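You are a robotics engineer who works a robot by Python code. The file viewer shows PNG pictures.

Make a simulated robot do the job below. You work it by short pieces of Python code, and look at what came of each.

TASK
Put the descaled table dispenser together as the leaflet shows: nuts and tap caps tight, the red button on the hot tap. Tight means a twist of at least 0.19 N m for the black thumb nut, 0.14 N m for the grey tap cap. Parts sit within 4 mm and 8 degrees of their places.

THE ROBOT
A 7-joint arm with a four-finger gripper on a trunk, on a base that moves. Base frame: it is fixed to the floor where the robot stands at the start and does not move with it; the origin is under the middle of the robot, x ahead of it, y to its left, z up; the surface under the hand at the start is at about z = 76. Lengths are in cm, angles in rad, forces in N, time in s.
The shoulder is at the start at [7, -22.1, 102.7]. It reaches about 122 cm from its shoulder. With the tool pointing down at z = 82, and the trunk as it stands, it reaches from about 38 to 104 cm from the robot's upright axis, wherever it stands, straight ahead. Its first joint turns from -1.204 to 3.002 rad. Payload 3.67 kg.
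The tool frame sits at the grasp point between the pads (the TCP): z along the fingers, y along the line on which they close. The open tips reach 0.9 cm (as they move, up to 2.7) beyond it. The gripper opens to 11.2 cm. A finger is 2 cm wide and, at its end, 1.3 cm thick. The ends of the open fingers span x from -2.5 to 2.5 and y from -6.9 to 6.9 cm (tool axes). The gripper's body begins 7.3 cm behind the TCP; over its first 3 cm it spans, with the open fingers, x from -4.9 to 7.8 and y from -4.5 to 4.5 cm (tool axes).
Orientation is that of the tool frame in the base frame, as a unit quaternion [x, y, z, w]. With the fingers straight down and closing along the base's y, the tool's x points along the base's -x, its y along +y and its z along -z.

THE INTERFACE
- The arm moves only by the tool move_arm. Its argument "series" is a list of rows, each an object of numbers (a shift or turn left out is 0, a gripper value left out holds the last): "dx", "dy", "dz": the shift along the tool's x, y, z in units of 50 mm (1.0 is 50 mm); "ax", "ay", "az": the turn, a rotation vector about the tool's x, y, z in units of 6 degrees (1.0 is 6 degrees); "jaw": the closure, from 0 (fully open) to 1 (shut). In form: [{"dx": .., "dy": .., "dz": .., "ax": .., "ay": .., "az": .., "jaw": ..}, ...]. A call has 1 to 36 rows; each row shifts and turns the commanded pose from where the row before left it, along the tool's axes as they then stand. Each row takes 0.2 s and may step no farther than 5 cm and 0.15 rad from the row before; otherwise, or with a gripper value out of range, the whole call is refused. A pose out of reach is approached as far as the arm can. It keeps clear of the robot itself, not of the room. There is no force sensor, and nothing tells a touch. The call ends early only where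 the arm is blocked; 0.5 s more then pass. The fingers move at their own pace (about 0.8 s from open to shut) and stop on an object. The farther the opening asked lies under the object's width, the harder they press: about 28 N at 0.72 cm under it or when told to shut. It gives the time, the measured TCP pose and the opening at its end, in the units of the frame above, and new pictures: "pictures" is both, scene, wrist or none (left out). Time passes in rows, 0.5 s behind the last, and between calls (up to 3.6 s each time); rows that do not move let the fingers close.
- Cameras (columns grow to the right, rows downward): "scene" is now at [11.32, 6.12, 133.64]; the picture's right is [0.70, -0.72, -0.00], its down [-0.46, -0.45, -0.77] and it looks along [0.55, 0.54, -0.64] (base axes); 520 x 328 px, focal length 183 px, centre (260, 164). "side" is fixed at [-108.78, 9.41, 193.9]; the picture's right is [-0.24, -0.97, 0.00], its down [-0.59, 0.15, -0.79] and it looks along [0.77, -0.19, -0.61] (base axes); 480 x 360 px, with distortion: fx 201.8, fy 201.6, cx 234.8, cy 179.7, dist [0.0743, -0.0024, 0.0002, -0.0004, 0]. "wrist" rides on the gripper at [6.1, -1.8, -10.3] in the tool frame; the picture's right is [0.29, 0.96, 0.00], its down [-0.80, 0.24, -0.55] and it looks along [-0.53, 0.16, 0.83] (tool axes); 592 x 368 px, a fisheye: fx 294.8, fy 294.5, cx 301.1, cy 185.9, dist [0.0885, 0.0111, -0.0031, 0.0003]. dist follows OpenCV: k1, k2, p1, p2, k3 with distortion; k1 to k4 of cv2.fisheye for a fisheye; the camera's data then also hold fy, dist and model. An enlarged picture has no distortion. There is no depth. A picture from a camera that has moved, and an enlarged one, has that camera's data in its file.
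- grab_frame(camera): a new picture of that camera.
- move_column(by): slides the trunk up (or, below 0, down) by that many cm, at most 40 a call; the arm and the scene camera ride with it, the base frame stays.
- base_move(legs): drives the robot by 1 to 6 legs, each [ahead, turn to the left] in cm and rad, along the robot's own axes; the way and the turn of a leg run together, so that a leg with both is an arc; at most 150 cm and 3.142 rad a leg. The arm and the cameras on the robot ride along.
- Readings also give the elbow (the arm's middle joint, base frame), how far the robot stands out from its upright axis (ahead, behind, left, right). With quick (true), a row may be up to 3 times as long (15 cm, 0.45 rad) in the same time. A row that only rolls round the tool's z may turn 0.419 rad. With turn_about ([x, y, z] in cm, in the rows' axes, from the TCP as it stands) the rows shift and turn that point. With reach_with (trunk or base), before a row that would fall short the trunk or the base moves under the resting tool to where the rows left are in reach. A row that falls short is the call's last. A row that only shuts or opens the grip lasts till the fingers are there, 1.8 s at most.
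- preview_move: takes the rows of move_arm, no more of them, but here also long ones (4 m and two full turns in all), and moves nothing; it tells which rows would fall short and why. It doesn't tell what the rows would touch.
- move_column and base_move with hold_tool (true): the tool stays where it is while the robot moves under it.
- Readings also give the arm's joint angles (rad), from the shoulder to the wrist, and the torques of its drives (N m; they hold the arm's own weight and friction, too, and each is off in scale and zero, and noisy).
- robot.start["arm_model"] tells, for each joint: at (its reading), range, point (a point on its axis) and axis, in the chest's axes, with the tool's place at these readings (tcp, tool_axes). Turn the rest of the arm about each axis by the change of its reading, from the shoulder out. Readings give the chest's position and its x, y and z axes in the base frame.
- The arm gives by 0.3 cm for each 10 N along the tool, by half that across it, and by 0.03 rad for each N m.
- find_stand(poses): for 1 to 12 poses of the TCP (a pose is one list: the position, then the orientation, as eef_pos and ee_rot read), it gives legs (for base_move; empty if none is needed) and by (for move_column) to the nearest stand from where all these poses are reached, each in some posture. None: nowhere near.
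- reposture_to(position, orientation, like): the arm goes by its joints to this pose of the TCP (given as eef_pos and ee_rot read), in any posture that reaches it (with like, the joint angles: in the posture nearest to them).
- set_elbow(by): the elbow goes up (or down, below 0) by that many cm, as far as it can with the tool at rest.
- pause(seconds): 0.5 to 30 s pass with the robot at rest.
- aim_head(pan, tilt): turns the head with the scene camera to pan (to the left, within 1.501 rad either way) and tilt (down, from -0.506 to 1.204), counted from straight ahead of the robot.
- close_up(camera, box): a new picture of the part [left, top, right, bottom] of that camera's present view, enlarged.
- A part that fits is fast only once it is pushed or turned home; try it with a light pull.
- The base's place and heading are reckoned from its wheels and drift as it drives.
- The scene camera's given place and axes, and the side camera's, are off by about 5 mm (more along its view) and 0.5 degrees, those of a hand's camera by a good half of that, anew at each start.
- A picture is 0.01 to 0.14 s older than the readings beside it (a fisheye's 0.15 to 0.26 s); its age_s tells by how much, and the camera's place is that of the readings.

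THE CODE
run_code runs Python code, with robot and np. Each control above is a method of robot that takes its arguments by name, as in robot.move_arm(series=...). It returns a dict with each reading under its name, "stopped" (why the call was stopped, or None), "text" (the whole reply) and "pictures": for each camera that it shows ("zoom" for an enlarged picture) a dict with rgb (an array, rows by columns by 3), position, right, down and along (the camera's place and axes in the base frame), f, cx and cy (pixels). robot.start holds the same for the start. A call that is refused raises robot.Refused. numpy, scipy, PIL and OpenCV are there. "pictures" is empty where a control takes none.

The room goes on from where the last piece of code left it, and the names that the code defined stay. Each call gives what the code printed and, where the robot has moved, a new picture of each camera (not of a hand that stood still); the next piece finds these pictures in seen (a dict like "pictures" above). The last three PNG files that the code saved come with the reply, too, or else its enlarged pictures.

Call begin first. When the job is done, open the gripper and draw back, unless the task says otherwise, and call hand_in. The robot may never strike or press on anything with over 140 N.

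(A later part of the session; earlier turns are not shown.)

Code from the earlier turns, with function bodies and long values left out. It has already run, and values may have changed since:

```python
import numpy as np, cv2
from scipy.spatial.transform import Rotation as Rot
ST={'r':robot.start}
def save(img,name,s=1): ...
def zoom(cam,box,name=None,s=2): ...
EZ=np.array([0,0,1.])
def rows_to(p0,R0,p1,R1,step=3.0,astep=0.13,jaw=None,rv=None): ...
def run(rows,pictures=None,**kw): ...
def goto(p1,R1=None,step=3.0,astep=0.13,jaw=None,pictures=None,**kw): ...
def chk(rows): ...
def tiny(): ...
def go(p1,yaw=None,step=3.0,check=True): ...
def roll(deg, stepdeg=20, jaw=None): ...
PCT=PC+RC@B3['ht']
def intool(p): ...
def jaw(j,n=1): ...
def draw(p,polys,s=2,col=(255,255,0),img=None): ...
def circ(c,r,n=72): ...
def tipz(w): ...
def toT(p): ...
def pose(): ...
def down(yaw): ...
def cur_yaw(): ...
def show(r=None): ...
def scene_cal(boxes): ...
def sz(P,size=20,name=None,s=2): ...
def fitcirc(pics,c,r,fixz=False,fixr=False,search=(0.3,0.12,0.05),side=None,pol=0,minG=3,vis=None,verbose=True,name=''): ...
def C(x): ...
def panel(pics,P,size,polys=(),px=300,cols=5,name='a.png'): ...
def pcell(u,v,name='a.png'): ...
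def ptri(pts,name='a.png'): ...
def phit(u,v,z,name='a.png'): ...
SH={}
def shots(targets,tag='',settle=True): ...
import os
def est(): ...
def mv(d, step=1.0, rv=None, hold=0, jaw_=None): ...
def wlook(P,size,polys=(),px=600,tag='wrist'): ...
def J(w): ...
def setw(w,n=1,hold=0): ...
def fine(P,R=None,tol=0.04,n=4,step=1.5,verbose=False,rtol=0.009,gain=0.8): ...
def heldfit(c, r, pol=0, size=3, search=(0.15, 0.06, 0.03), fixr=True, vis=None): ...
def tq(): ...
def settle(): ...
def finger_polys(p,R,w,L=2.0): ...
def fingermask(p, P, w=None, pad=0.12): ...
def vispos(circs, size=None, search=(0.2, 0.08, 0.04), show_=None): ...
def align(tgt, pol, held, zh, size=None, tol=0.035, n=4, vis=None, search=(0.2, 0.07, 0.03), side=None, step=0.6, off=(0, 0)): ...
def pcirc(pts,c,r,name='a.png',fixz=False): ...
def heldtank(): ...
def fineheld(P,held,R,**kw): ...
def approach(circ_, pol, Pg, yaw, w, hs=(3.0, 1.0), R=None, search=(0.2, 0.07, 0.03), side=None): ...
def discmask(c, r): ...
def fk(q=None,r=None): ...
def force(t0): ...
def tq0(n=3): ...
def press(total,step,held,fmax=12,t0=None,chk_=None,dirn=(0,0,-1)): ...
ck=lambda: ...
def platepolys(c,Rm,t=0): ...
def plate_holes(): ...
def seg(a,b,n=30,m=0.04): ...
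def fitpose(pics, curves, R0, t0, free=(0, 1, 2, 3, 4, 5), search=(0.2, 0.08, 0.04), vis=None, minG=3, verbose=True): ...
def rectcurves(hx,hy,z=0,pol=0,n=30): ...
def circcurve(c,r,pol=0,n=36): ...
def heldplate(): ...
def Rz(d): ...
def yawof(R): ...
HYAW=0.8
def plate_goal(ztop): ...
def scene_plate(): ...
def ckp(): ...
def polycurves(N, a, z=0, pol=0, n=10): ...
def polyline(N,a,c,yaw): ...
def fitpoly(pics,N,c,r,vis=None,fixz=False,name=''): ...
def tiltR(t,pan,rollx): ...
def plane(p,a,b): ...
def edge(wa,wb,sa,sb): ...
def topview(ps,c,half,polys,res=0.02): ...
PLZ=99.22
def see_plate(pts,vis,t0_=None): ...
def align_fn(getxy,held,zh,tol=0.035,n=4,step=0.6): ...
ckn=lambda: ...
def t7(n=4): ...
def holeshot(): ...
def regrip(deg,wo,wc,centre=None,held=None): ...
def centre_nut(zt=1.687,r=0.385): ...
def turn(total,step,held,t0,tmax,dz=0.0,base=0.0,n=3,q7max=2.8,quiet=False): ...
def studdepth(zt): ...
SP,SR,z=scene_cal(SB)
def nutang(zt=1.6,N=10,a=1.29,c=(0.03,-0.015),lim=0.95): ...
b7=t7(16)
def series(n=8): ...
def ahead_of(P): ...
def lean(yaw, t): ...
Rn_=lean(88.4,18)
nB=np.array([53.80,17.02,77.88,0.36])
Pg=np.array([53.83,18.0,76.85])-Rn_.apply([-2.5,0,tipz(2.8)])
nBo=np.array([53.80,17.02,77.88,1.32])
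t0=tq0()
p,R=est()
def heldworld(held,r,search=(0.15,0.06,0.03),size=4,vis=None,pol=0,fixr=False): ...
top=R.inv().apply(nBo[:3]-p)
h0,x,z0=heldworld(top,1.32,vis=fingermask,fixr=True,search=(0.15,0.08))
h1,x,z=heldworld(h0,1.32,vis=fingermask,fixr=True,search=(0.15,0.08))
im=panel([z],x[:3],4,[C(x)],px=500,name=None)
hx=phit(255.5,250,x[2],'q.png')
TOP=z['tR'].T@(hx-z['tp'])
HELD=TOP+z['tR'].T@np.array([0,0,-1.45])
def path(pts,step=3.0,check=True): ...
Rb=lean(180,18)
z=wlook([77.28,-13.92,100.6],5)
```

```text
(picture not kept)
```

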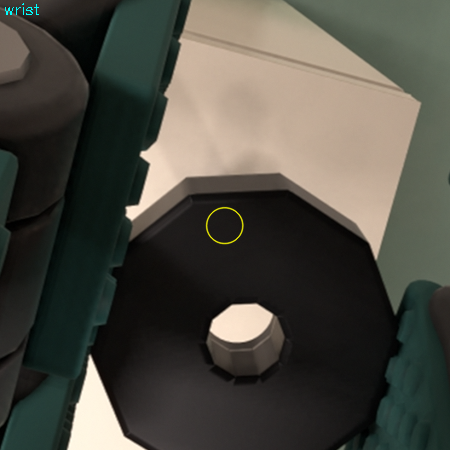

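```python
tiny();mv([-1.6,0,-1.8],0.8);settle()
def ballmask(c,r):
    def f(p,P):
        Q=(P-p['tp'])@p['tR'];d=Q-PCT;d/=np.linalg.norm(d,axis=1,keepdims=True);v=np.array(c)-PCT
        return fingermask(p,P)&(np.linalg.norm(v-d*(d@v)[:,None],axis=1)>r)
    return f
nv=ballmask((TOP+HELD)/2,1.65)
z=wlook([77.28,-13.92,100.6],3);st=fitcirc([z],[77.28,-13.92,100.62],0.2,fixz=True,fixr=True,search=(0.15,0.06,0.03),name='stud')
PP=[[76,-14,PLZ],[78.5,-3,PLZ],[69,-15,PLZ]]
tpl,zs=see_plate(PP,nv);OFFS=st[:2]-tpl[:2];print(OFFS,Rz(HYAW)@[5.6,-6.6,0])
save(np.hstack([panel([z],st[:3],3,[C(st)],px=400,name=None)]+[panel([q],P,12,platepolys(tpl,Rz(HYAW)),px=400,name=None) for q,P in zip(zs,PP)]),'a.png')
```

```text
stud c [ 77.262 -14.011 100.62 ] r 0.200 n 1 90 inl 1.00
pose [71.555 -7.55  99.22 ] n 153 inl 1.00
[ 5.707 -6.461] [ 5.692 -6.521  0.   ]
at 923 s; pictures: scene, wrist, side, t.png, a.png
```

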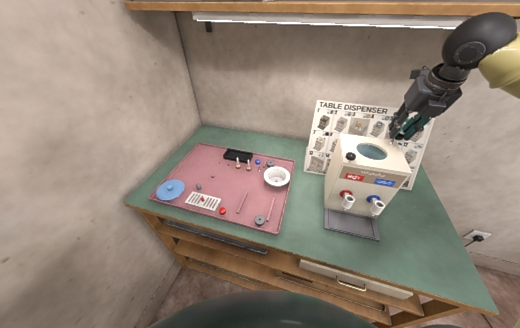

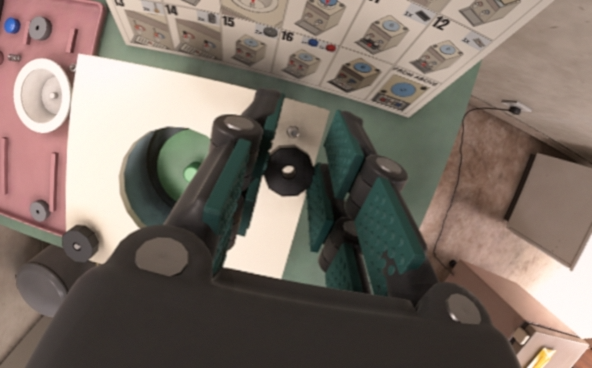

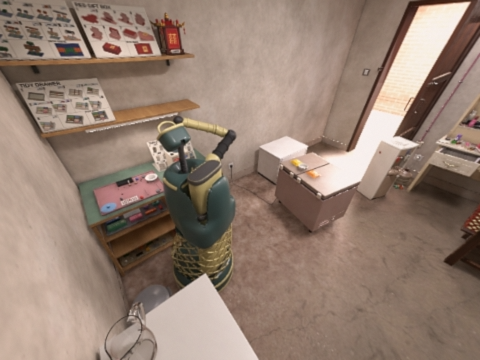

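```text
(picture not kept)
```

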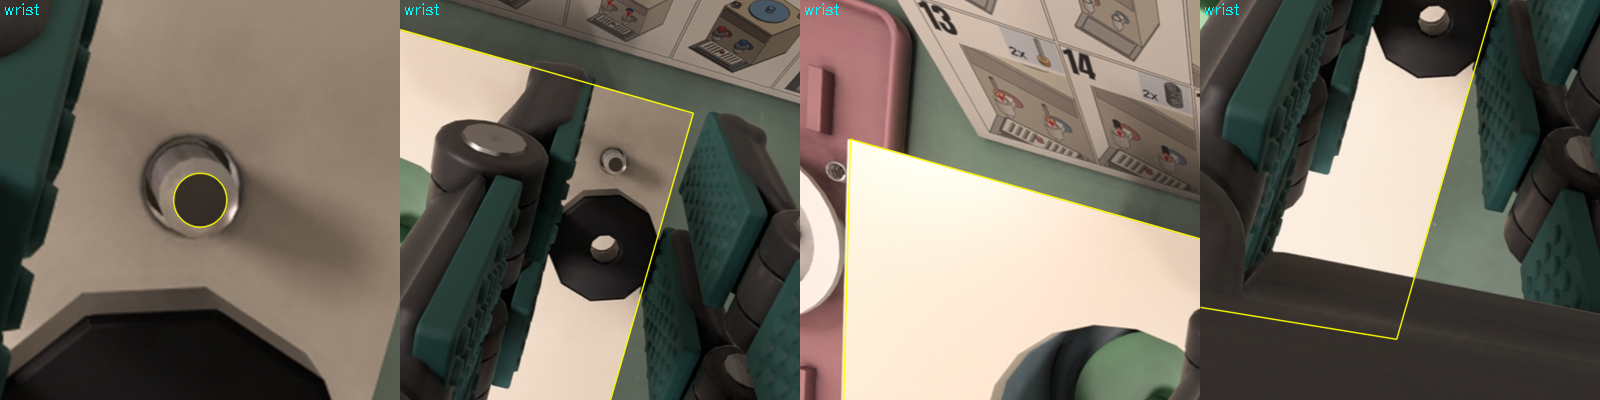

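```python
tiny();PP=[[76,-14,PLZ]];tpl,zs=see_plate(PP,nv,tpl);OFFS=st[:2]-tpl[:2];print(OFFS)
align_fn(lambda:see_plate(PP,nv,tpl)[0][:2]+OFFS,HELD,100.95,tol=0.045)
t0,lag=press(1.75,0.175,HELD,fmax=3)
p,R=est();z=wlook(p+R.apply(TOP),4);im=panel([z],p+R.apply(TOP),4,px=450,name=None);save(255*(im/255.)**0.6,'a.png')
```

```text
pose [71.559 -7.553 99.22 ] n 69 inl 1.00
[ 5.703 -6.458]
pose [71.568 -7.556 99.22 ] n 69 inl 1.00
  align [ 77.271 -14.013] e [ 1.716  0.015 -1.064]
pose [71.504 -7.407 99.22 ] n 52 inl 1.00
  align [ 77.207 -13.864] e [-0.059 -0.064 -0.178]
pose [71.497 -7.377 99.22 ] n 54 inl 1.00
  align [ 77.2   -13.835] e [0.014 0.055 0.155]
pose [71.53  -7.411 99.22 ] n 53 inl 1.00
  align [ 77.233 -13.869] e [-0.001  0.022  0.098]
  cmd 0.17 [ 77.236 -13.833 100.734] lag 0.07 F [-0.5 -0.2  0.3] 
  cmd 0.35 [ 77.331 -14.091 100.533] lag 0.04 F [ 0.1 -0.3 -0.2] 
  cmd 0.52 [ 77.333 -13.834 100.449] lag 0.13 F [-0.5 -0.3  2. ] 
  cmd 0.70 [ 77.169 -13.889 100.191] lag 0.05 F [ 2.4 -0.8 -0.1] 
  cmd 0.88 [ 77.278 -13.885 100.05 ] lag 0.08 F [-0.3 -0.1  1.5] 
  cmd 1.05 [ 77.272 -13.891  99.966] lag 0.17 F [ 3.1 -1.3  1.6] 
  cmd 1.23 [ 77.243 -13.896  99.711] lag 0.09 F [ 1.9 -0.3 -0.2] 
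  cmd 1.40 [ 77.234 -13.944  99.674] lag 0.23 F [ 4.1 -2.   4. ]
at 934 s; pictures: scene, wrist, side, t.png, a.png
```

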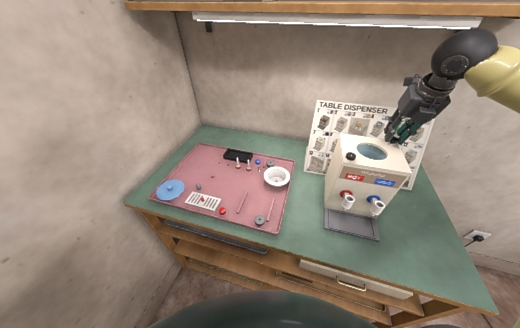

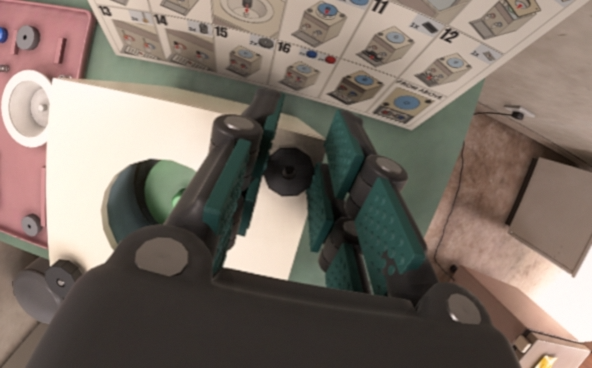

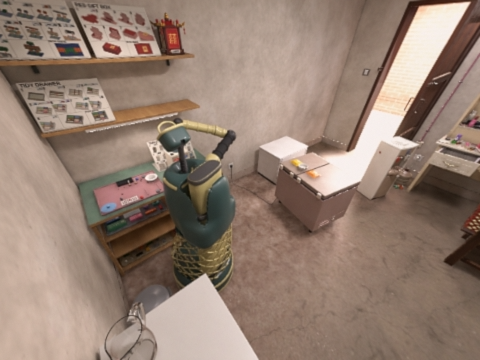

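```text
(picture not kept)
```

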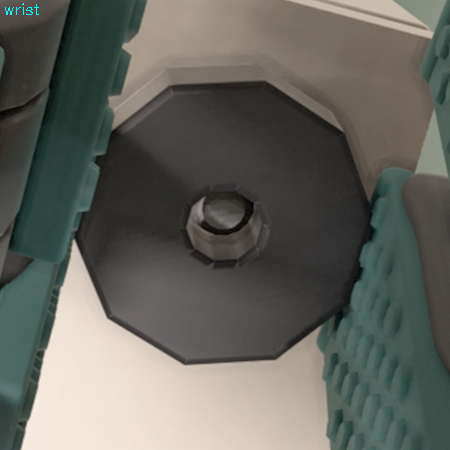

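```python
tiny();mv([-0.04,0.02,0.12]);setw(4.6,3,1);mv([0,0,2.2],0.7)
path([([72.3,-13.9,105],down(180))],step=1.5);fine([72.5,-13.9,102.2],down(180),tol=0.08,n=2,step=0.8);t0=tq0()
for i in range(6):
    mv([0.795,0,0],0.4);print(pose()[0],fk()[1][5],np.round(force(t0),1))
    if np.linalg.norm(force(t0))>5: break
settle();p,R=est();zt=p[2]-101.06;print(zt);h1=holeshot();print(nutang(zt));save(255*(h1['rgb']/255.)**0.6,'a.png',0.7)
```

```text
fine 1 err [-0.023 -0.048  0.076] rot [ 3.301 -0.764 -1.429]
[ 73.47  -13.877 102.13 ] [ 73.472 -13.873 124.304] [-0.   0.  -0.1]
[ 74.214 -13.972 102.05 ] [ 74.307 -13.758 124.287] [-0.1  0.7 -0.2]
[ 75.034 -13.968 102.09 ] [ 75.095 -13.817 124.18 ] [-0.7  0.1 -0.4]
[ 75.722 -13.864 102.17 ] [ 75.859 -13.783 124.316] [-0.8  0.3 -0.7]
[ 76.581 -13.845 102.18 ] [ 76.712 -13.798 124.244] [-0.4  0.1 -3.5]
[ 77.235 -13.846 102.15 ] [ 77.472 -13.777 124.248] [-0.3  0.6 -3.7]
1.0801207764435077
(np.float64(-17.727646534329544), np.float64(17.88115929579348), np.float64(0.984375))
at 945 s; pictures: scene, wrist, side, t.png, a.png
```

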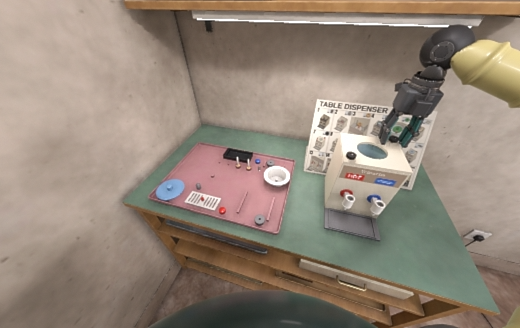

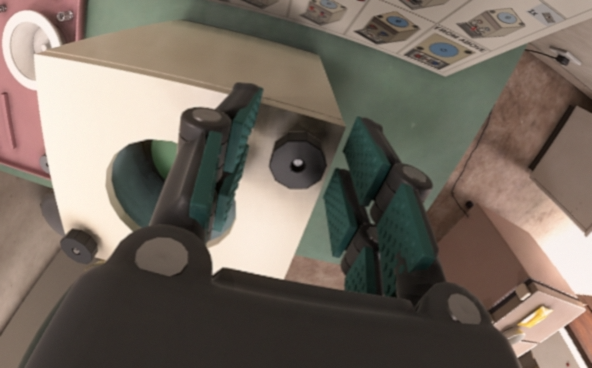

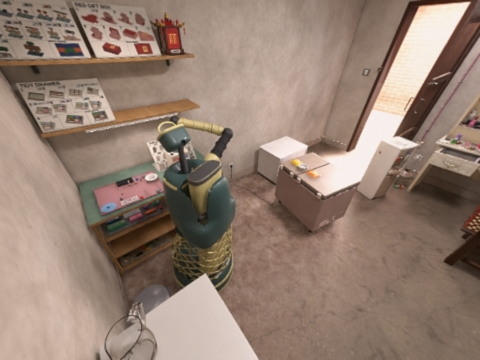

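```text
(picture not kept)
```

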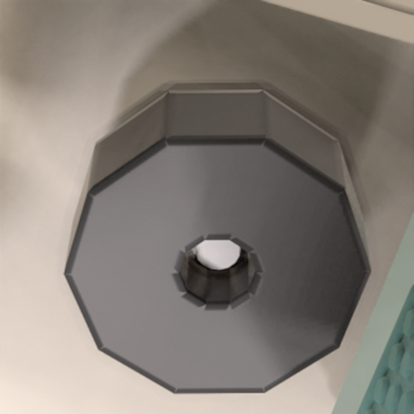

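```python
def studdepth(zt):
    z=holeshot();x=fitcirc([z],[0.03,-0.015,zt],1.31,fixz=True,fixr=True,search=(0.15,0.08),vis=lambda p,P:(np.abs(P[:,1])<0.95)&(P[:,0]<0),verbose=False)
    return z,x
def centre_nut2(zt):
    for i in range(3):
        settle();x,_=heldfit([0.04,-0.015,zt],0.385,size=4,pol=1,fixr=False,search=(0.2,0.08,0.04));d=np.r_[x[:2]-[0.03,-0.015],0];print('  centre',d,round(x[3],3))
        if np.abs(d).max()<0.06 or np.abs(d).max()>0.4: break
        run([dict(dx=d[0]/5*0.8,dy=d[1]/5*0.8)])
def spin(total,dz,step=12):
    n=int(round(total/step));T=[]
    for k in range(0,n,3):
        m=min(3,n-k);run([dict(az=step/6,dz=dz/n/5)]*m);T.append(tq()[6]-b7)
    return np.round(T,2)
tiny();roll(-20,18);centre_nut2(1.08);print(nutang(1.08));setw(1.95,3,1);t0=tq0();mv([0,0,-0.13]);print(force(t0))
print(spin(288,0.1),force(t0));show();ims=[holeshot()['rgb']]
mv([0,0,0.26],0.15);settle();print('pull',force(t0));mv([0,0,-0.13],0.15)
save(255*(np.hstack(ims)/255.)**0.6,'a.png',0.6)
```

```text
centre [-0.177  0.101  0.   ] 0.381
  centre [-0.127  0.049  0.   ] 0.381
  centre [-0.02  -0.027  0.   ] 0.38
(np.float64(2.2090788022337087), np.float64(17.829924569664314), np.float64(1.0))
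[ 0.157 -0.415  4.576]
[-0.06  0.11 -0.03 -0.23 -0.   -0.01 -0.02  0.04] [2.401 1.064 0.337]
t 958.8 T [ 77.172 -14.015 102.07 ] yaw -87.9 z [ 0.  0. -1.] w 2.36 q [ 2.503  1.353  0.99   2.037 -1.257 -1.787  2.566] stop None
pull [-2.218  1.043 -8.766]
at 960 s; pictures: scene, wrist, side, t.png, a.png
```

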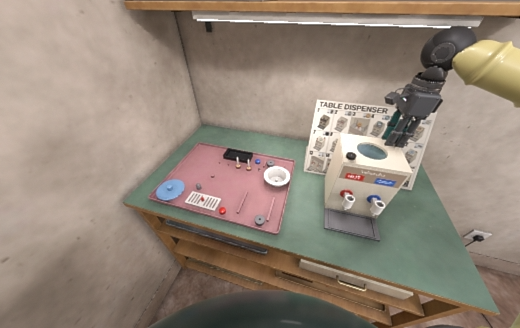

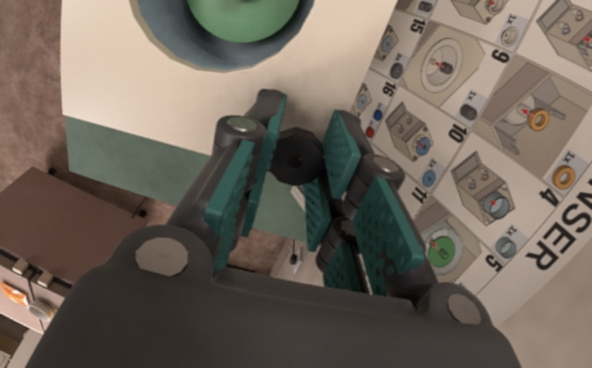

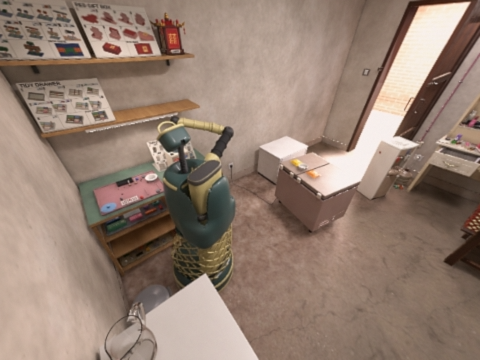

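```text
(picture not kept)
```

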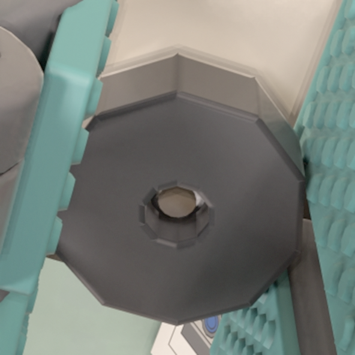

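```python
tiny();ims=[]
for k in range(1,4):
    setw(3.6);mv([0,0,0.1]);roll(-288,18);zt=est()[0][2]-(101.06-0.1*k);centre_nut2(zt);setw(1.95,3,1)
    print(k,'zt %.2f'%zt,spin(288,0.1),np.round(nutang(zt),1),pose()[0]);ims.append(holeshot()['rgb'])
setw(3.6);mv([0,0,0.1]);roll(-288,18);zt=est()[0][2]-100.66;centre_nut2(zt);setw(1.95,3,1);r0=nutang(zt)[0]
for i in range(18):
    run([dict(az=8/6,dz=0.1/36/5)]*2);T=tq()[6]-b7;a=nutang(zt);print(16*(i+1),'T %.2f'%T,np.round(a,1))
    if abs((a[0]-r0+18)%36-18)>4 and a[2]>0.7: break
ims.append(holeshot()['rgb']);show()
save(255*(np.hstack(ims)/255.)**0.6,'a.png',0.6)
```

```text
centre [-0.026 -0.103  0.   ] 0.383
  centre [-0.005 -0.002  0.   ] 0.382
1 zt 1.32 [-0.01 -0.02 -0.08 -0.05  0.03  0.02 -0.03  0.1 ] [-0.4 20.3  0.9] [ 77.294 -13.937 102.22 ]
  centre [0.024 0.089 0.   ] 0.381
  centre [ 0.031 -0.003  0.   ] 0.381
2 zt 1.39 [-0.23 -0.14 -0.11 -0.06 -0.14  0.02 -0.03 -0.08] [-0.6 20.7  1. ] [ 77.207 -14.085 102.29 ]
  centre [-0.014 -0.067  0.   ] 0.383
  centre [-0.003 -0.068  0.   ] 0.384
  centre [0.025 0.097 0.   ] 0.383
3 zt 1.67 [-0.08 -0.09 -0.1  -0.11 -0.01 -0.06  0.03  0.01] [-1.7 21.7  0.9] [ 77.229 -14.16  102.35 ]
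  centre [-0.038  0.001  0.   ] 0.384
16 T -0.01 [-1.   5.3  1. ]
32 T 0.01 [-1.  25.1  1. ]
48 T -0.01 [-1.   9.2  1. ]
64 T 0.01 [-1.  28.9  1. ]
80 T 0.10 [-0.9 13.   1. ]
96 T 0.08 [-1.  32.9  1. ]
112 T -0.08 [-1.1 17.1  1. ]
128 T -0.00 [-1.1  1.3  1. ]
144 T -0.05 [-1.1 21.3  1. ]
160 T 0.05 [-1.2  5.6  1. ]
176 T -0.00 [-1.2 25.3  1. ]
192 T 0.02 [-1.3  9.3  0.8]
208 T -0.09 [-1.3 29.5  0.9]
224 T 0.01 [-1.3 13.4  1. ]
240 T -0.13 [-1.4 33.4  1. ]
256 T -0.00 [-1.5 17.8  0.7]
272 T 0.11 [-1.7  2.1  0.8]
288 T 0.12 [-1.8 22.2  0.9]
t 1028.1 T [ 77.293 -14.089 102.44 ] yaw -87.6 z [ 0.001  0.003 -1.   ] w 2.35 q [ 2.569  1.335  0.932  2.026 -1.234 -1.784  2.553] stop None
at 1028 s; pictures: scene, wrist, side, t.png, a.png
```

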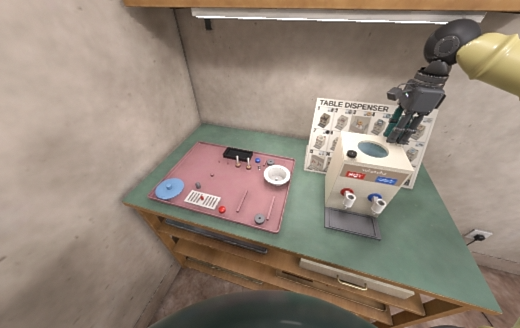

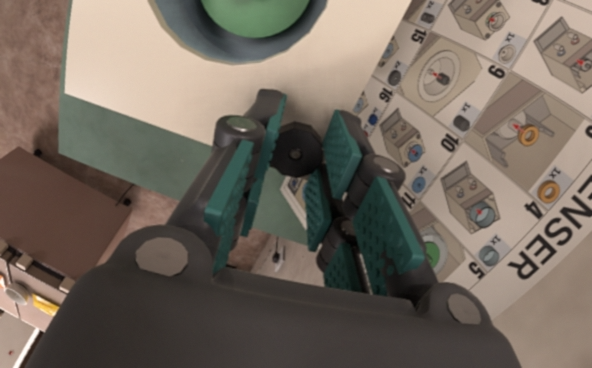

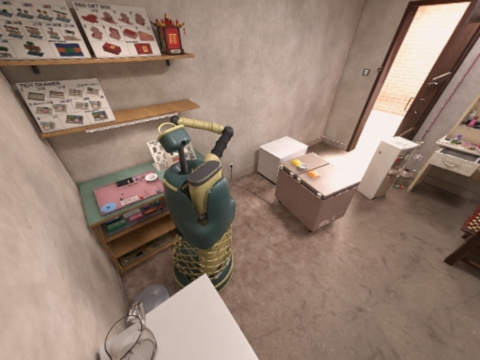

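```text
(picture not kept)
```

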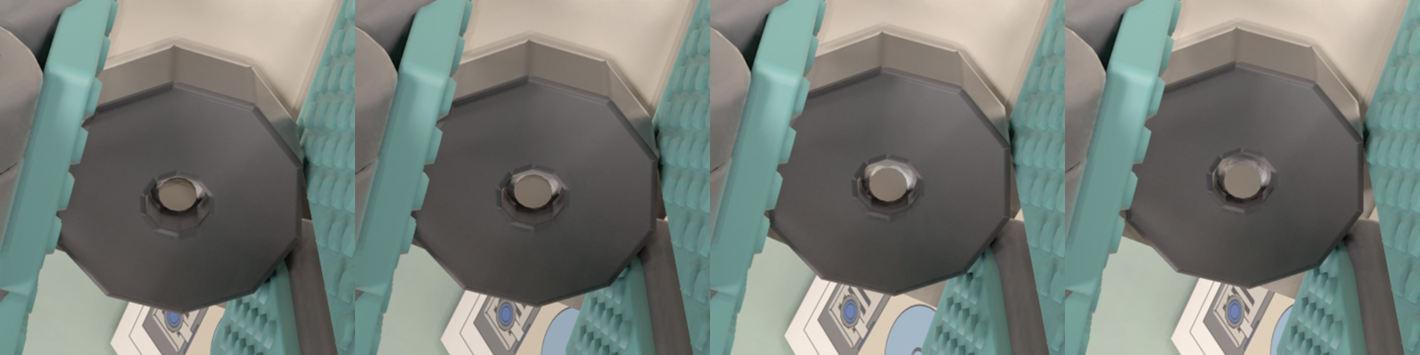

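```python
tiny();setw(3.6);roll(-216,18);mv([0,0,102.2-est()[0][2]],0.2);zt=est()[0][2]-100.62;centre_nut2(zt);print(nutang(zt));jaw(1.0);settle();Ts=[]
for i in range(36):
    run([dict(az=2/6)]*2);Ts.append(tq()[6]-b7);settle();T1=tq()[6]-b7;a=nutang(zt);print(4*(i+1),'T0 %.2f T1 %.2f'%(Ts[-1],T1),np.round(a,1))
    if len(Ts)>=4 and np.mean(Ts[-4:])>0.33: break
show()
```

```text
centre [-0.072 -0.039  0.   ] 0.387
  centre [-0.073 -0.043  0.   ] 0.387
  centre [0.05  0.023 0.   ] 0.385
(np.float64(-2.043667982253556), np.float64(22.053899467731867), np.float64(1.0))
4 T0 0.02 T1 -0.05 [-2.5 18.8  1. ]
8 T0 0.12 T1 0.06 [-2.6 14.7  1. ]
12 T0 -0.01 T1 0.11 [-2.6 10.9  1. ]
16 T0 0.12 T1 0.06 [-2.8  7.1  1. ]
20 T0 -0.03 T1 0.05 [-2.9  2.8  1. ]
24 T0 0.08 T1 0.06 [-2.9 35.   1. ]
28 T0 0.13 T1 0.03 [-2.9 31.2  1. ]
32 T0 0.11 T1 0.11 [-3.1 27.2  1. ]
36 T0 0.14 T1 0.08 [-3.5 23.9  1. ]
40 T0 0.16 T1 0.06 [-3.7 19.8  1. ]
44 T0 0.09 T1 0.09 [-3.8 16.1  1. ]
48 T0 0.24 T1 0.08 [-3.9 12.2  1. ]
52 T0 0.19 T1 0.15 [-3.9  8.2  1. ]
56 T0 0.17 T1 0.10 [-4.   4.4  1. ]
60 T0 0.13 T1 0.09 [-4.1  0.2  1. ]
64 T0 0.13 T1 0.11 [-4.2 32.6  1. ]
68 T0 0.25 T1 0.09 [-4.3 28.4  1. ]
72 T0 0.26 T1 0.02 [-4.4 25.   1. ]
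76 T0 0.18 T1 0.12 [-4.5 21.   1. ]
80 T0 0.11 T1 0.16 [-4.5 16.8  1. ]
84 T0 0.25 T1 0.13 [-4.8 13.   1. ]
88 T0 0.10 T1 0.14 [-4.8  9.2  1. ]
92 T0 0.25 T1 0.07 [-4.9  4.9  1. ]
96 T0 0.06 T1 0.15 [-5.   1.4  0.9]
100 T0 0.26 T1 0.17 [-5.3 33.6  0.9]
104 T0 0.30 T1 0.11 [-5.3 29.7  0.8]
108 T0 0.30 T1 0.13 [-5.1 25.4  0.5]
112 T0 0.24 T1 0.15 [-5.5 21.9  0.8]
116 T0 0.29 T1 0.12 [-5.7 18.2  0.8]
120 T0 0.20 T1 0.17 [-5.8 14.1  0.9]
124 T0 0.26 T1 0.10 [-5.9 10.6  0.9]
128 T0 0.31 T1 0.20 [-6.   6.7  0.9]
132 T0 0.29 T1 0.17 [-6.2  2.4  1. ]
136 T0 0.29 T1 0.23 [-6.6 35.   1. ]
140 T0 0.34 T1 0.19 [-6.8 31.4  1. ]
144 T0 0.39 T1 0.27 [-6.9 27.2  1. ]
t 1076.8 T [ 77.118 -14.089 102.15 ] yaw -15.7 z [ 0.001 -0.004 -1.   ] w 2.4 q [ 2.489  1.351  1.009  2.037 -1.258 -1.796  1.309] stop None
at 1077 s; pictures: scene, wrist, side, t.png
```

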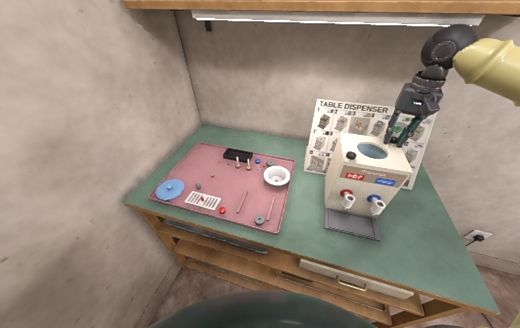

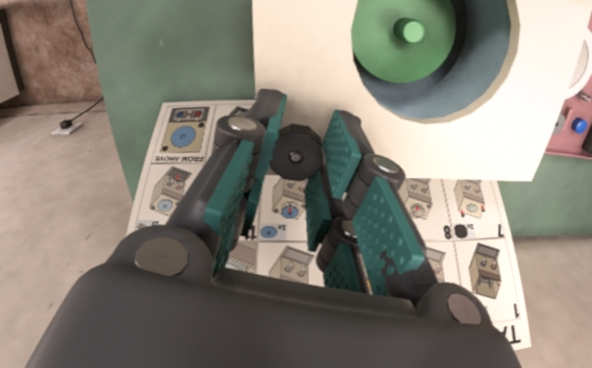

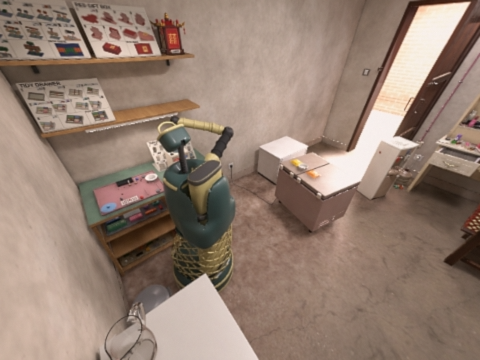

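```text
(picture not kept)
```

```python
tiny()
for i in range(7):
    run([dict(az=2/6)]*2);Ts.append(tq()[6]-b7);s_=series(4)[1:]-b7;a=nutang(zt);print('T0 %.2f'%Ts[-1],np.round(s_,2),np.round(a,1))
    if np.mean(Ts[-4:])>0.39: break
setw(4.6);y=cur_yaw();roll(y-0,18);mv([-4.8,0,0.1],1);mv([0,0,4],1.5);go([70,8,104],0);go([69,21,93],0);setw(11.2);show()
CT=dict(collar=([72.3,20.2,80],14),spr1=([76.5,16.6,77.5],6))
for i,(P,y) in enumerate([([69,21,93],0),([72,20,93],90),([74,19,93],185),([74,22,93],130)]):
    go(P,y);o=shots(CT,'C%d'%i);print(list(o))
cp=SH['collar'][-4:];panel(cp,[72.3,20.2,80],14,px=420,cols=4,name='b.png');
```

```text
T0 0.31 [0.16 0.14 0.05] [-7.  23.4  1. ]
T0 0.38 [0.25 0.14 0.08] [-7.4 19.9  1. ]
T0 0.45 [0.2  0.14 0.1 ] [-8.1 16.3  1. ]
T0 0.30 [0.26 0.23 0.2 ] [-8.1 12.4  1. ]
T0 0.39 [0.26 0.16 0.09] [-8.3  8.4  1. ]
T0 0.32 [0.32 0.19 0.12] [-8.8  5.3  1. ]
T0 0.52 [0.23 0.09 0.02] [-9.6  1.8  0.9]
t 1100.3 T [68.928 21.094 93.14 ] yaw 0.2 z [-0.002  0.002 -1.   ] w 11.16 q [ 2.225  0.702  1.075  2.087 -1.155 -1.309  1.573] stop None
['collar', 'spr1']
['collar', 'spr1']
['collar', 'spr1']
['collar', 'spr1']
at 1111 s; pictures: scene, wrist, side, t.png, b.png
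```

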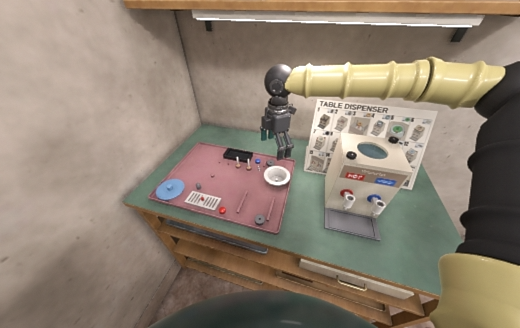

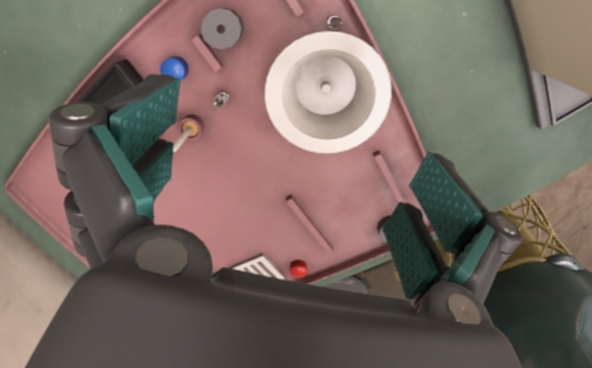

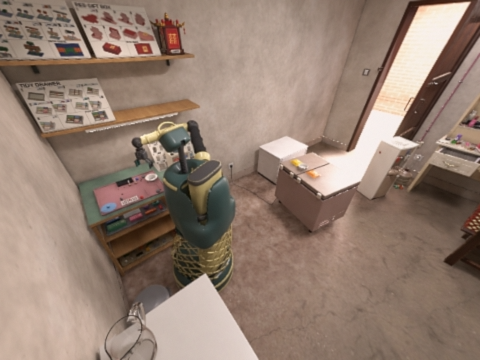

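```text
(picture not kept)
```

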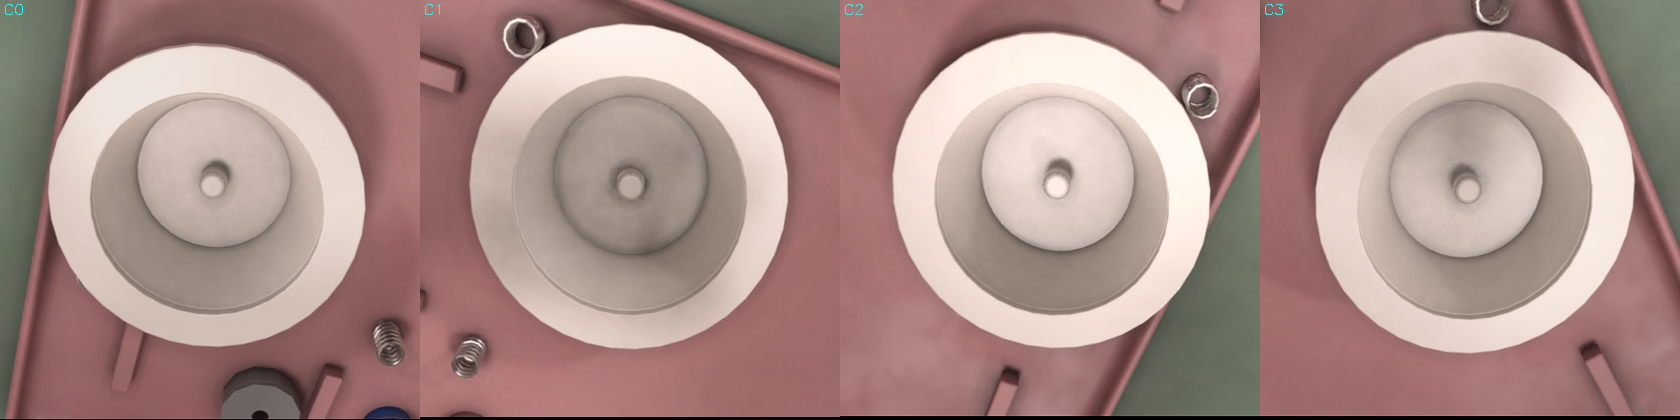

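```python
tiny()
peg=ptri([(213,184),(631,185),(1057,185),(1467,189)],'b.png')
fl=pcirc([(49,190),(365,205),(205,45),(215,346),(470,185),(788,188),(627,24),(632,349),(893,180),(1210,195),(1055,33),(1058,347),(1316,200),(1634,185),(1485,31),(1465,352)],[peg[0],peg[1],80.5],5,'b.png')
fl=fitcirc(cp,fl[:3],fl[3],pol=-1,search=(0.1,0.05),name='flange')
fi=fitcirc(cp,fl[:3],3.65,fixz=True,pol=1,search=(0.2,0.08,0.04),name='flange in')
bt=fitcirc(cp,[fl[0],fl[1],76.8],2.75,search=(0.25,0.1,0.05),name='floor')
sp1=ptri([(522,37),(1203,102),(1491,7)],'b.png');sp2=ptri([(391,352),(465,364)],'b.png')
SP0=SP.copy();SP,SR,z=scene_cal([[305,95,375,140],[365,100,440,150],[300,130,365,180],[380,140,440,195],[165,180,235,225],[220,185,290,230],[220,145,295,190],[325,165,400,215]]);print(SP,z['position'],ST['r']['chest position'])
s=sz([fl[0],fl[1],79],22);s['tag']='scene'
panel(cp[:2]+[s],[fl[0],fl[1],79],14,[C(fl),C(fi),C(bt),circ(peg,0.4),circ(sp1,0.55)],px=500);
```

```text
tri [72.347 20.119 77.419] [0.054 0.07  0.041 0.076]
pcirc [72.352 20.116 80.143  5.203] 0.0874025195567052
flange c [72.388 20.131 80.14 ] r 5.200 n 4 275 inl 0.71
flange in c [72.343 20.1   80.14 ] r 3.810 n 4 230 inl 0.64
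floor c [72.392 20.141 76.678] r 2.795 n 4 317 inl 0.74
tri [76.948 16.613 78.133] [0.086 0.041 0.125]
tri [76.878 28.874 77.877] [0.035 0.035]
535 468 0.31757703570452783 [ 0.008  0.004 -0.001  0.401  0.408 -0.174] tray inl 0
[ 21.546  13.427 132.656] [ 21.145  13.018 132.83 ] [3.98, 11.41, 102.36]
at 1111 s; pictures: t.png, a.png
```

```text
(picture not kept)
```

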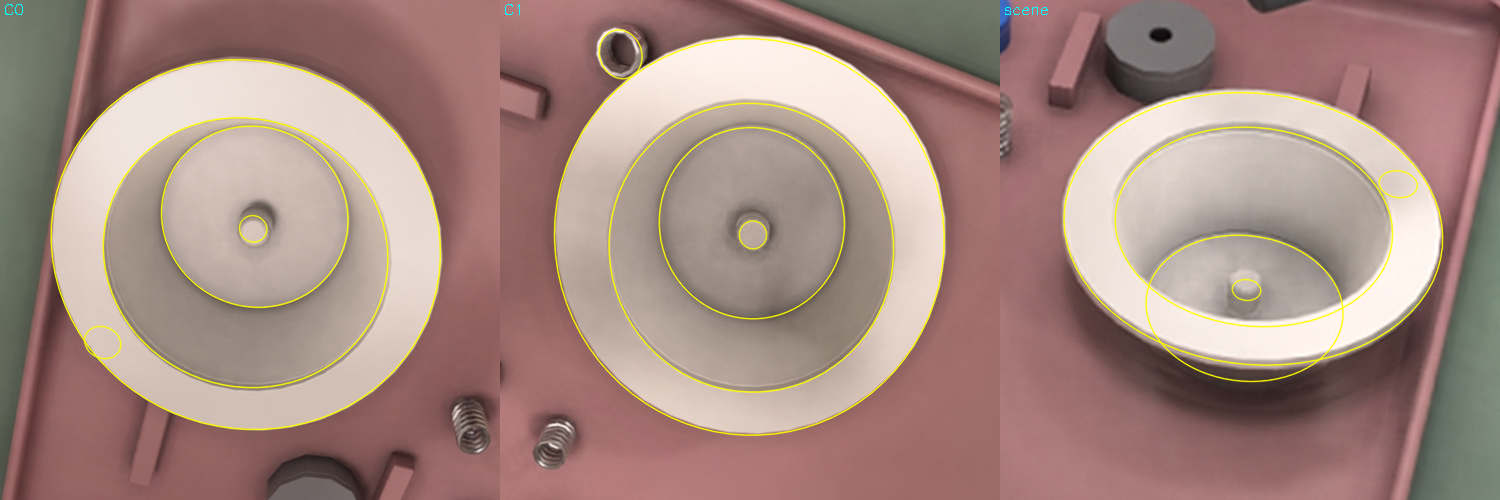

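```python
tiny();fl=np.array([72.37,20.12,80.16,5.2]);print(tipz(10.35),tipz(11.16))
go([72.37,20.12,88],0);p,R=approach(fl,-1,[72.37,20.12,80.98],0,11.16,hs=(3,1.2),search=(0.15,0.07,0.03))
t0=tq0();setw(9.75,5,2);show();p0,_=est();mv([0,0,1.0],0.25);mv([0,0,3],0.5);settle()
w=intool(robot.grab_frame(camera='wrist')['pictures']['wrist']);z=intool(zoom('wrist',[150,20,450,290]))
xc=fitcirc([z],[0,0,p0[2]-80.16],5.2,fixr=True,vis=lambda p,P:fingermask(p,P)&(P[:,0]>-3.5),search=(0.2,0.08,0.04),name='flange')
xb=fitcirc([z],[0,0,p0[2]-76.68],2.8,fixr=True,search=(0.2,0.08,0.04),name='floor')
s=sz(pose()[0]-[0,0,2],24)
save(np.hstack([draw(z,[C(xc),C(xb)],1),cv2.resize(s['rgb'],(938,592))]),'a.png')
```

```text
1.31873463578318 0.9212229172679245
fine 2 err [ 0.101  0.1   -0.046] rot [ 0.586 -1.368  4.624]
vispos [[72.259 20.047 84.025]] reading [72.277 20.017 84.025]
vispos [[72.387 20.116 82.165]] reading [72.335 20.147 82.165]
vispos [[72.339 20.14  81.042]] reading [72.438 20.234 81.042]
at [72.339 20.14  81.042] err [ 0.031 -0.02  -0.062] [50.31 -7.08 19.05 -3.71  0.07 -0.27 -0.06]
t 1125.9 T [72.494 20.166 80.99 ] yaw -0.2 z [-0.002  0.002 -1.   ] w 10.25 q [ 2.061  0.705  0.997  2.063 -1.34  -1.196  1.58 ] stop None
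flange c [ 0.135 -0.006  0.866] r 5.200 n 1 61 inl 0.93
floor c [ 0.133 -0.009  4.353] r 2.800 n 1 90 inl 0.90
at 1129 s; pictures: scene, wrist, side, t.png, a.png
```

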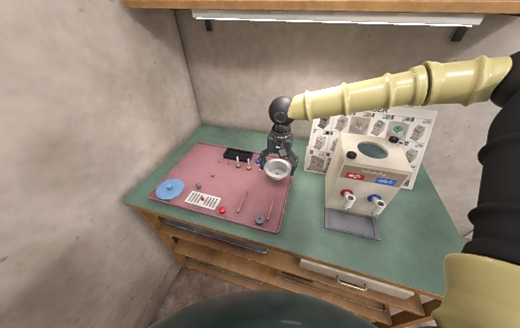

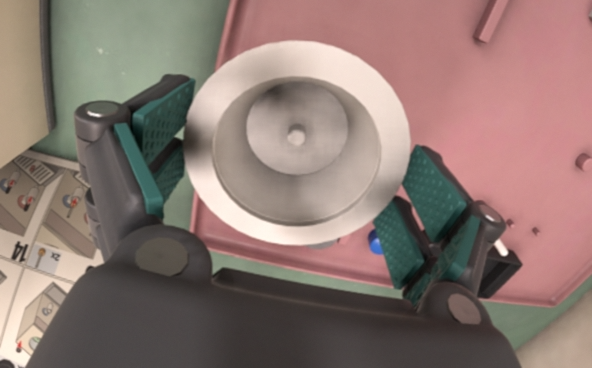

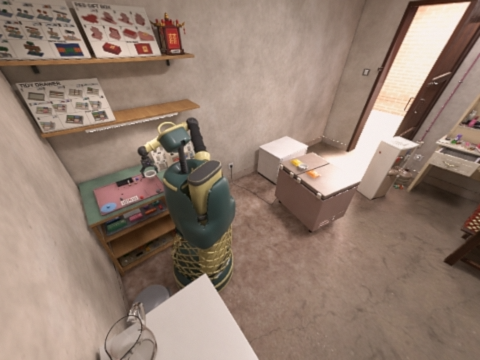

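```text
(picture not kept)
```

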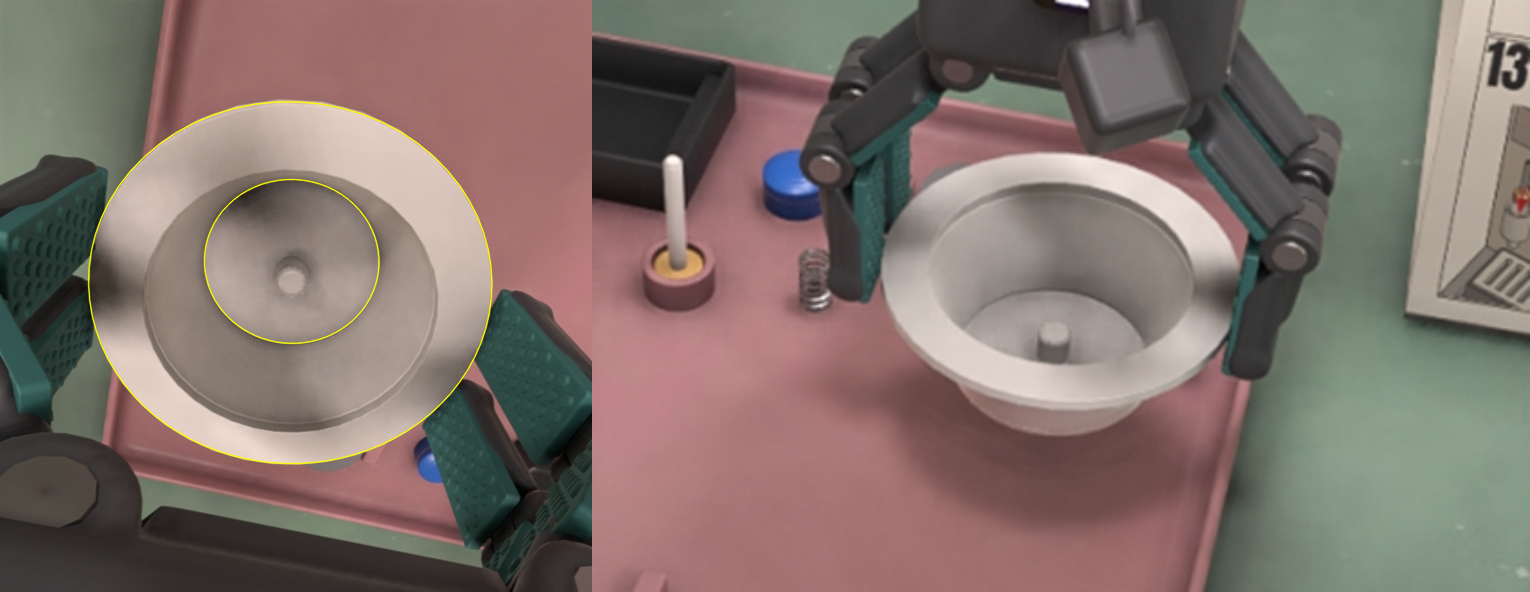

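```python
tiny();HELD=np.array([0.135,-0.006,0.866])
go([71,18,100],0,step=2);go([71.6,10,107],0,step=2);go([71.7,-7.42,107],0,step=2);fineheld([71.58,-7.42,104.5],HELD,down(0),tol=0.1,n=2)
nv=discmask([0.135,0,1.0],5.3);PP=[[65,-7,PLZ],[68,1,PLZ],[68,-15.5,PLZ]];tpl=np.r_[71.58,-7.42,PLZ]
align_fn(lambda:see_plate(PP,nv,tpl)[0][:2],HELD,100.7,tol=0.06,n=3,step=0.8)
t0,lag=press(1.2,0.15,HELD,fmax=3)
```

```text
fine 2 err [0.006 0.002 0.05 ] rot [ 0.481 -0.334  5.228]
pose [71.519 -7.416 99.22 ] n 163 inl 0.80
  align [71.519 -7.416] e [-0.075 -0.016 -3.77 ]
pose [71.487 -7.511 99.22 ] n 207 inl 0.64
  align [71.487 -7.511] e [-0.034 -0.079 -0.063]
pose [71.446 -7.55  99.22 ] n 170 inl 0.68
  align [71.446 -7.55 ] e [ 0.018 -0.014 -0.03 ]
  cmd 0.15 [ 71.548  -7.544 100.504] lag -0.07 F [ 0.6  0.  -1.2] 
  cmd 0.30 [ 71.563  -7.544 100.339] lag -0.09 F [-0.   0.1  0.2] 
  cmd 0.45 [ 71.613  -7.604 100.294] lag 0.02 F [-0.6  0.1  1.5] 
  cmd 0.60 [ 71.51   -7.529 100.005] lag -0.12 F [-0.1  0.   1.9] 
  cmd 0.75 [71.551 -7.496 99.722] lag -0.25 F [ 0.5  0.4 -0.3] 
  cmd 0.90 [71.56  -7.51  99.724] lag -0.10 F [-0.7 -0.7  6.5]
at 1145 s; pictures: scene, wrist, side, t.png
```

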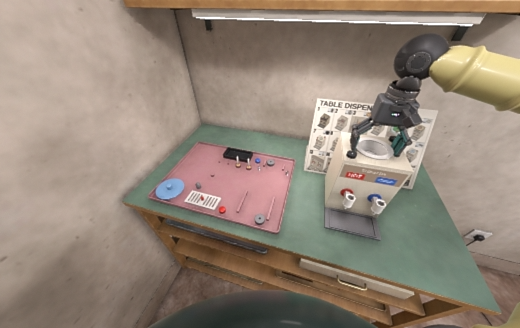

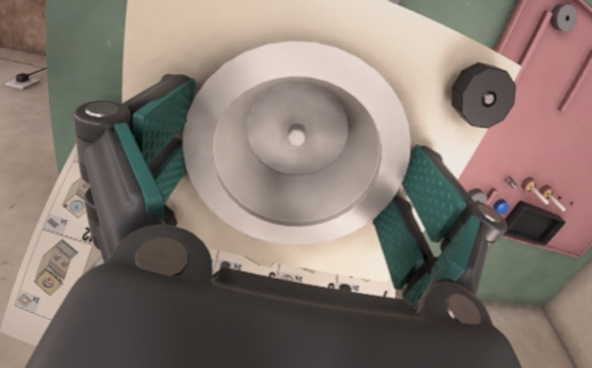

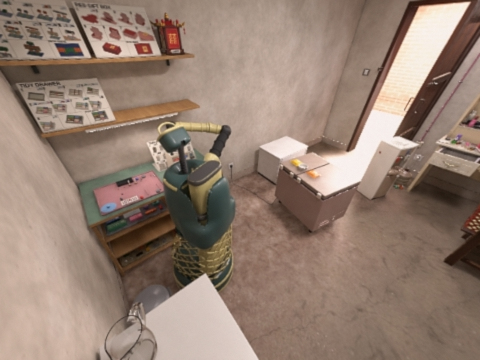

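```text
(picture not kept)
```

```python
tiny();mv([0,0,0.17]);setw(11.2,4,1);mv([0,0,3.5],1)
KT=dict(col2=([71.58,-7.45,99],13),peg=([71.58,-7.45,96.8],4))
for i,(P,y) in enumerate([([71.6,-7.4,104.5],0),([71.6,-7.4,104.5],90),([71.6,-7.4,104.5],180)]):
    go(P,y);o=shots(KT,'K%d'%i)
fl2=fitcirc(SH['col2'],[71.58,-7.45,99.55],5.2,search=(0.2,0.08,0.04),name='flange')
bt2=fitcirc(SH['col2'],[fl2[0],fl2[1],96.07],2.8,search=(0.2,0.08,0.04),name='floor')
a=panel(SH['peg'],[71.58,-7.45,96.8],3,px=330,name='b.png');b=panel(SH['col2'],fl2[:3],12,[C(fl2),C(bt2)],px=330,name=None);save(np.vstack([a,b]),'b.png')
go([68,5,106],90);go([60,44,90],60)
PN=dict(pin=([60.5,48.7,77.8],5),grille=([55,44.3,77],15),lid=([56.5,59,78],14))
for i,(P,y) in enumerate([([60,48,88],60),([62,50,88],150),([59,48,88],-30)]):
    go(P,y);o=shots(PN,'Q%d'%i);print(list(o))
s=sz([60.5,48.7,77.8],6);s['tag']='scene';pp=SH['pin'][-3:]+[s];im=panel(pp,[60.5,48.7,77.8],4.5,px=400,name='a.png');save(255*(im/255.)**0.7,'a.png')
```

```text
flange c [71.554 -7.526 99.621] r 5.187 n 3 256 inl 0.74
floor c [71.541 -7.535 96.049] r 2.827 n 3 249 inl 0.66
['pin', 'grille', 'lid']
['pin', 'grille', 'lid']
['pin', 'grille', 'lid']
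at 1174 s; pictures: scene, wrist, side, t.png, b.png, a.png
```

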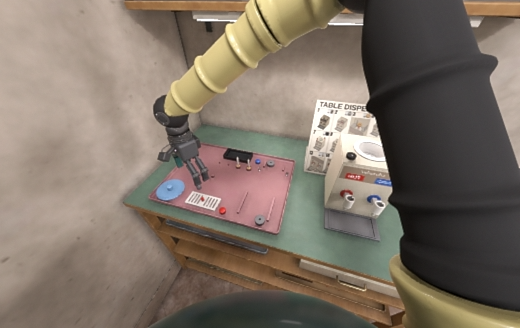

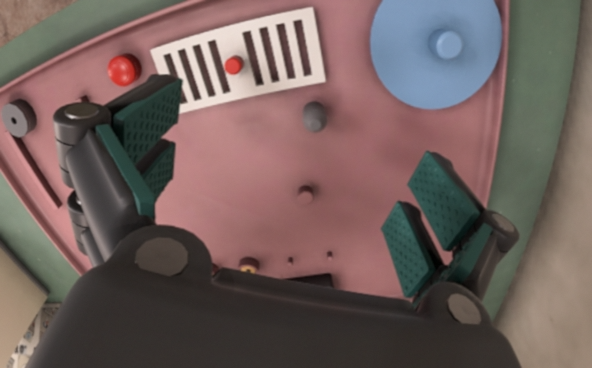

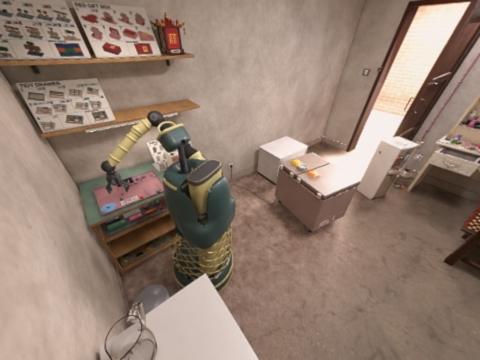

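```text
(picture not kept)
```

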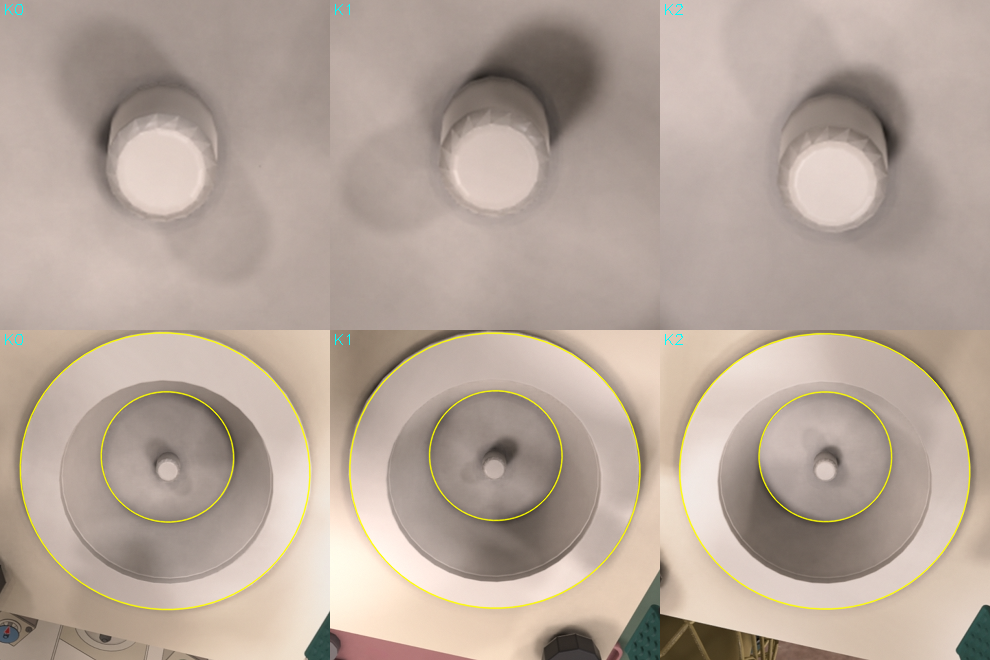

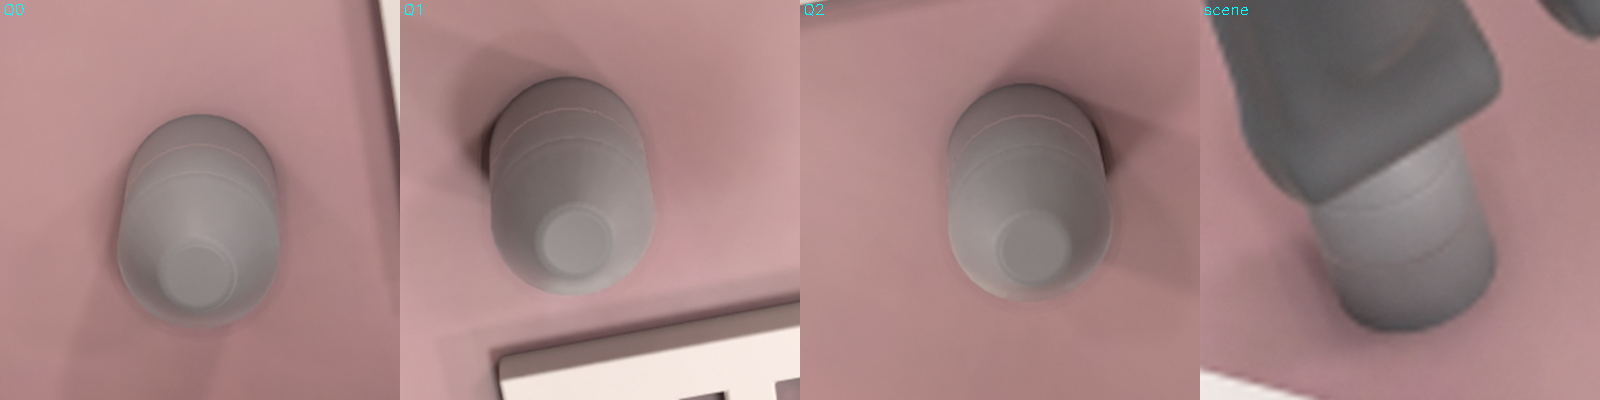

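```python
tiny()
X=ptri([(197,276),(575,241),(1033,248)],'a.png');pt=fitcirc(pp[:3],X,0.4,search=(0.06,0.03),minG=1,name='pin top')
pb=fitcirc(pp[:3],[X[0],X[1],76.42],0.9,side='near',fixz=True,search=(0.12,0.05),name='pin bottom')
ps_=fitcirc(pp[:3],[X[0],X[1],78.2],0.9,side='far',search=(0.12,0.05),name='pin shoulder')
X=ptri([(161,171),(496,167),(832,184)],'b.png');pg=fitcirc(SH['peg'],X,0.4,search=(0.05,0.03),minG=1,name='peg top')
pgb=fitcirc(SH['peg'],[X[0],X[1],96.05],0.5,side='near',fixz=True,search=(0.08,0.04),minG=1,name='peg bottom')
im=panel(pp[:3],[60.5,48.7,77.8],4.5,[C(pt),C(pb),C(ps_)],px=330,name=None);save(im,'a.png')
```

```text
tri [60.601 49.022 79.146] [0.037 0.024 0.025]
pin top c [60.601 49.008 79.184] r 0.404 n 3 236 inl 0.98
pin bottom c [60.607 49.008 76.42 ] r 0.915 n 3 136 inl 0.76
pin shoulder c [60.599 48.999 78.471] r 0.893 n 3 128 inl 0.86
tri [71.558 -7.517 97.084] [0.029 0.038 0.029]
peg top c [71.552 -7.521 97.14 ] r 0.398 n 3 256 inl 0.92
peg bottom c [71.6   -7.511 96.05 ] r 0.486 n 3 139 inl 0.82
at 1174 s; pictures: t.png, a.png
```

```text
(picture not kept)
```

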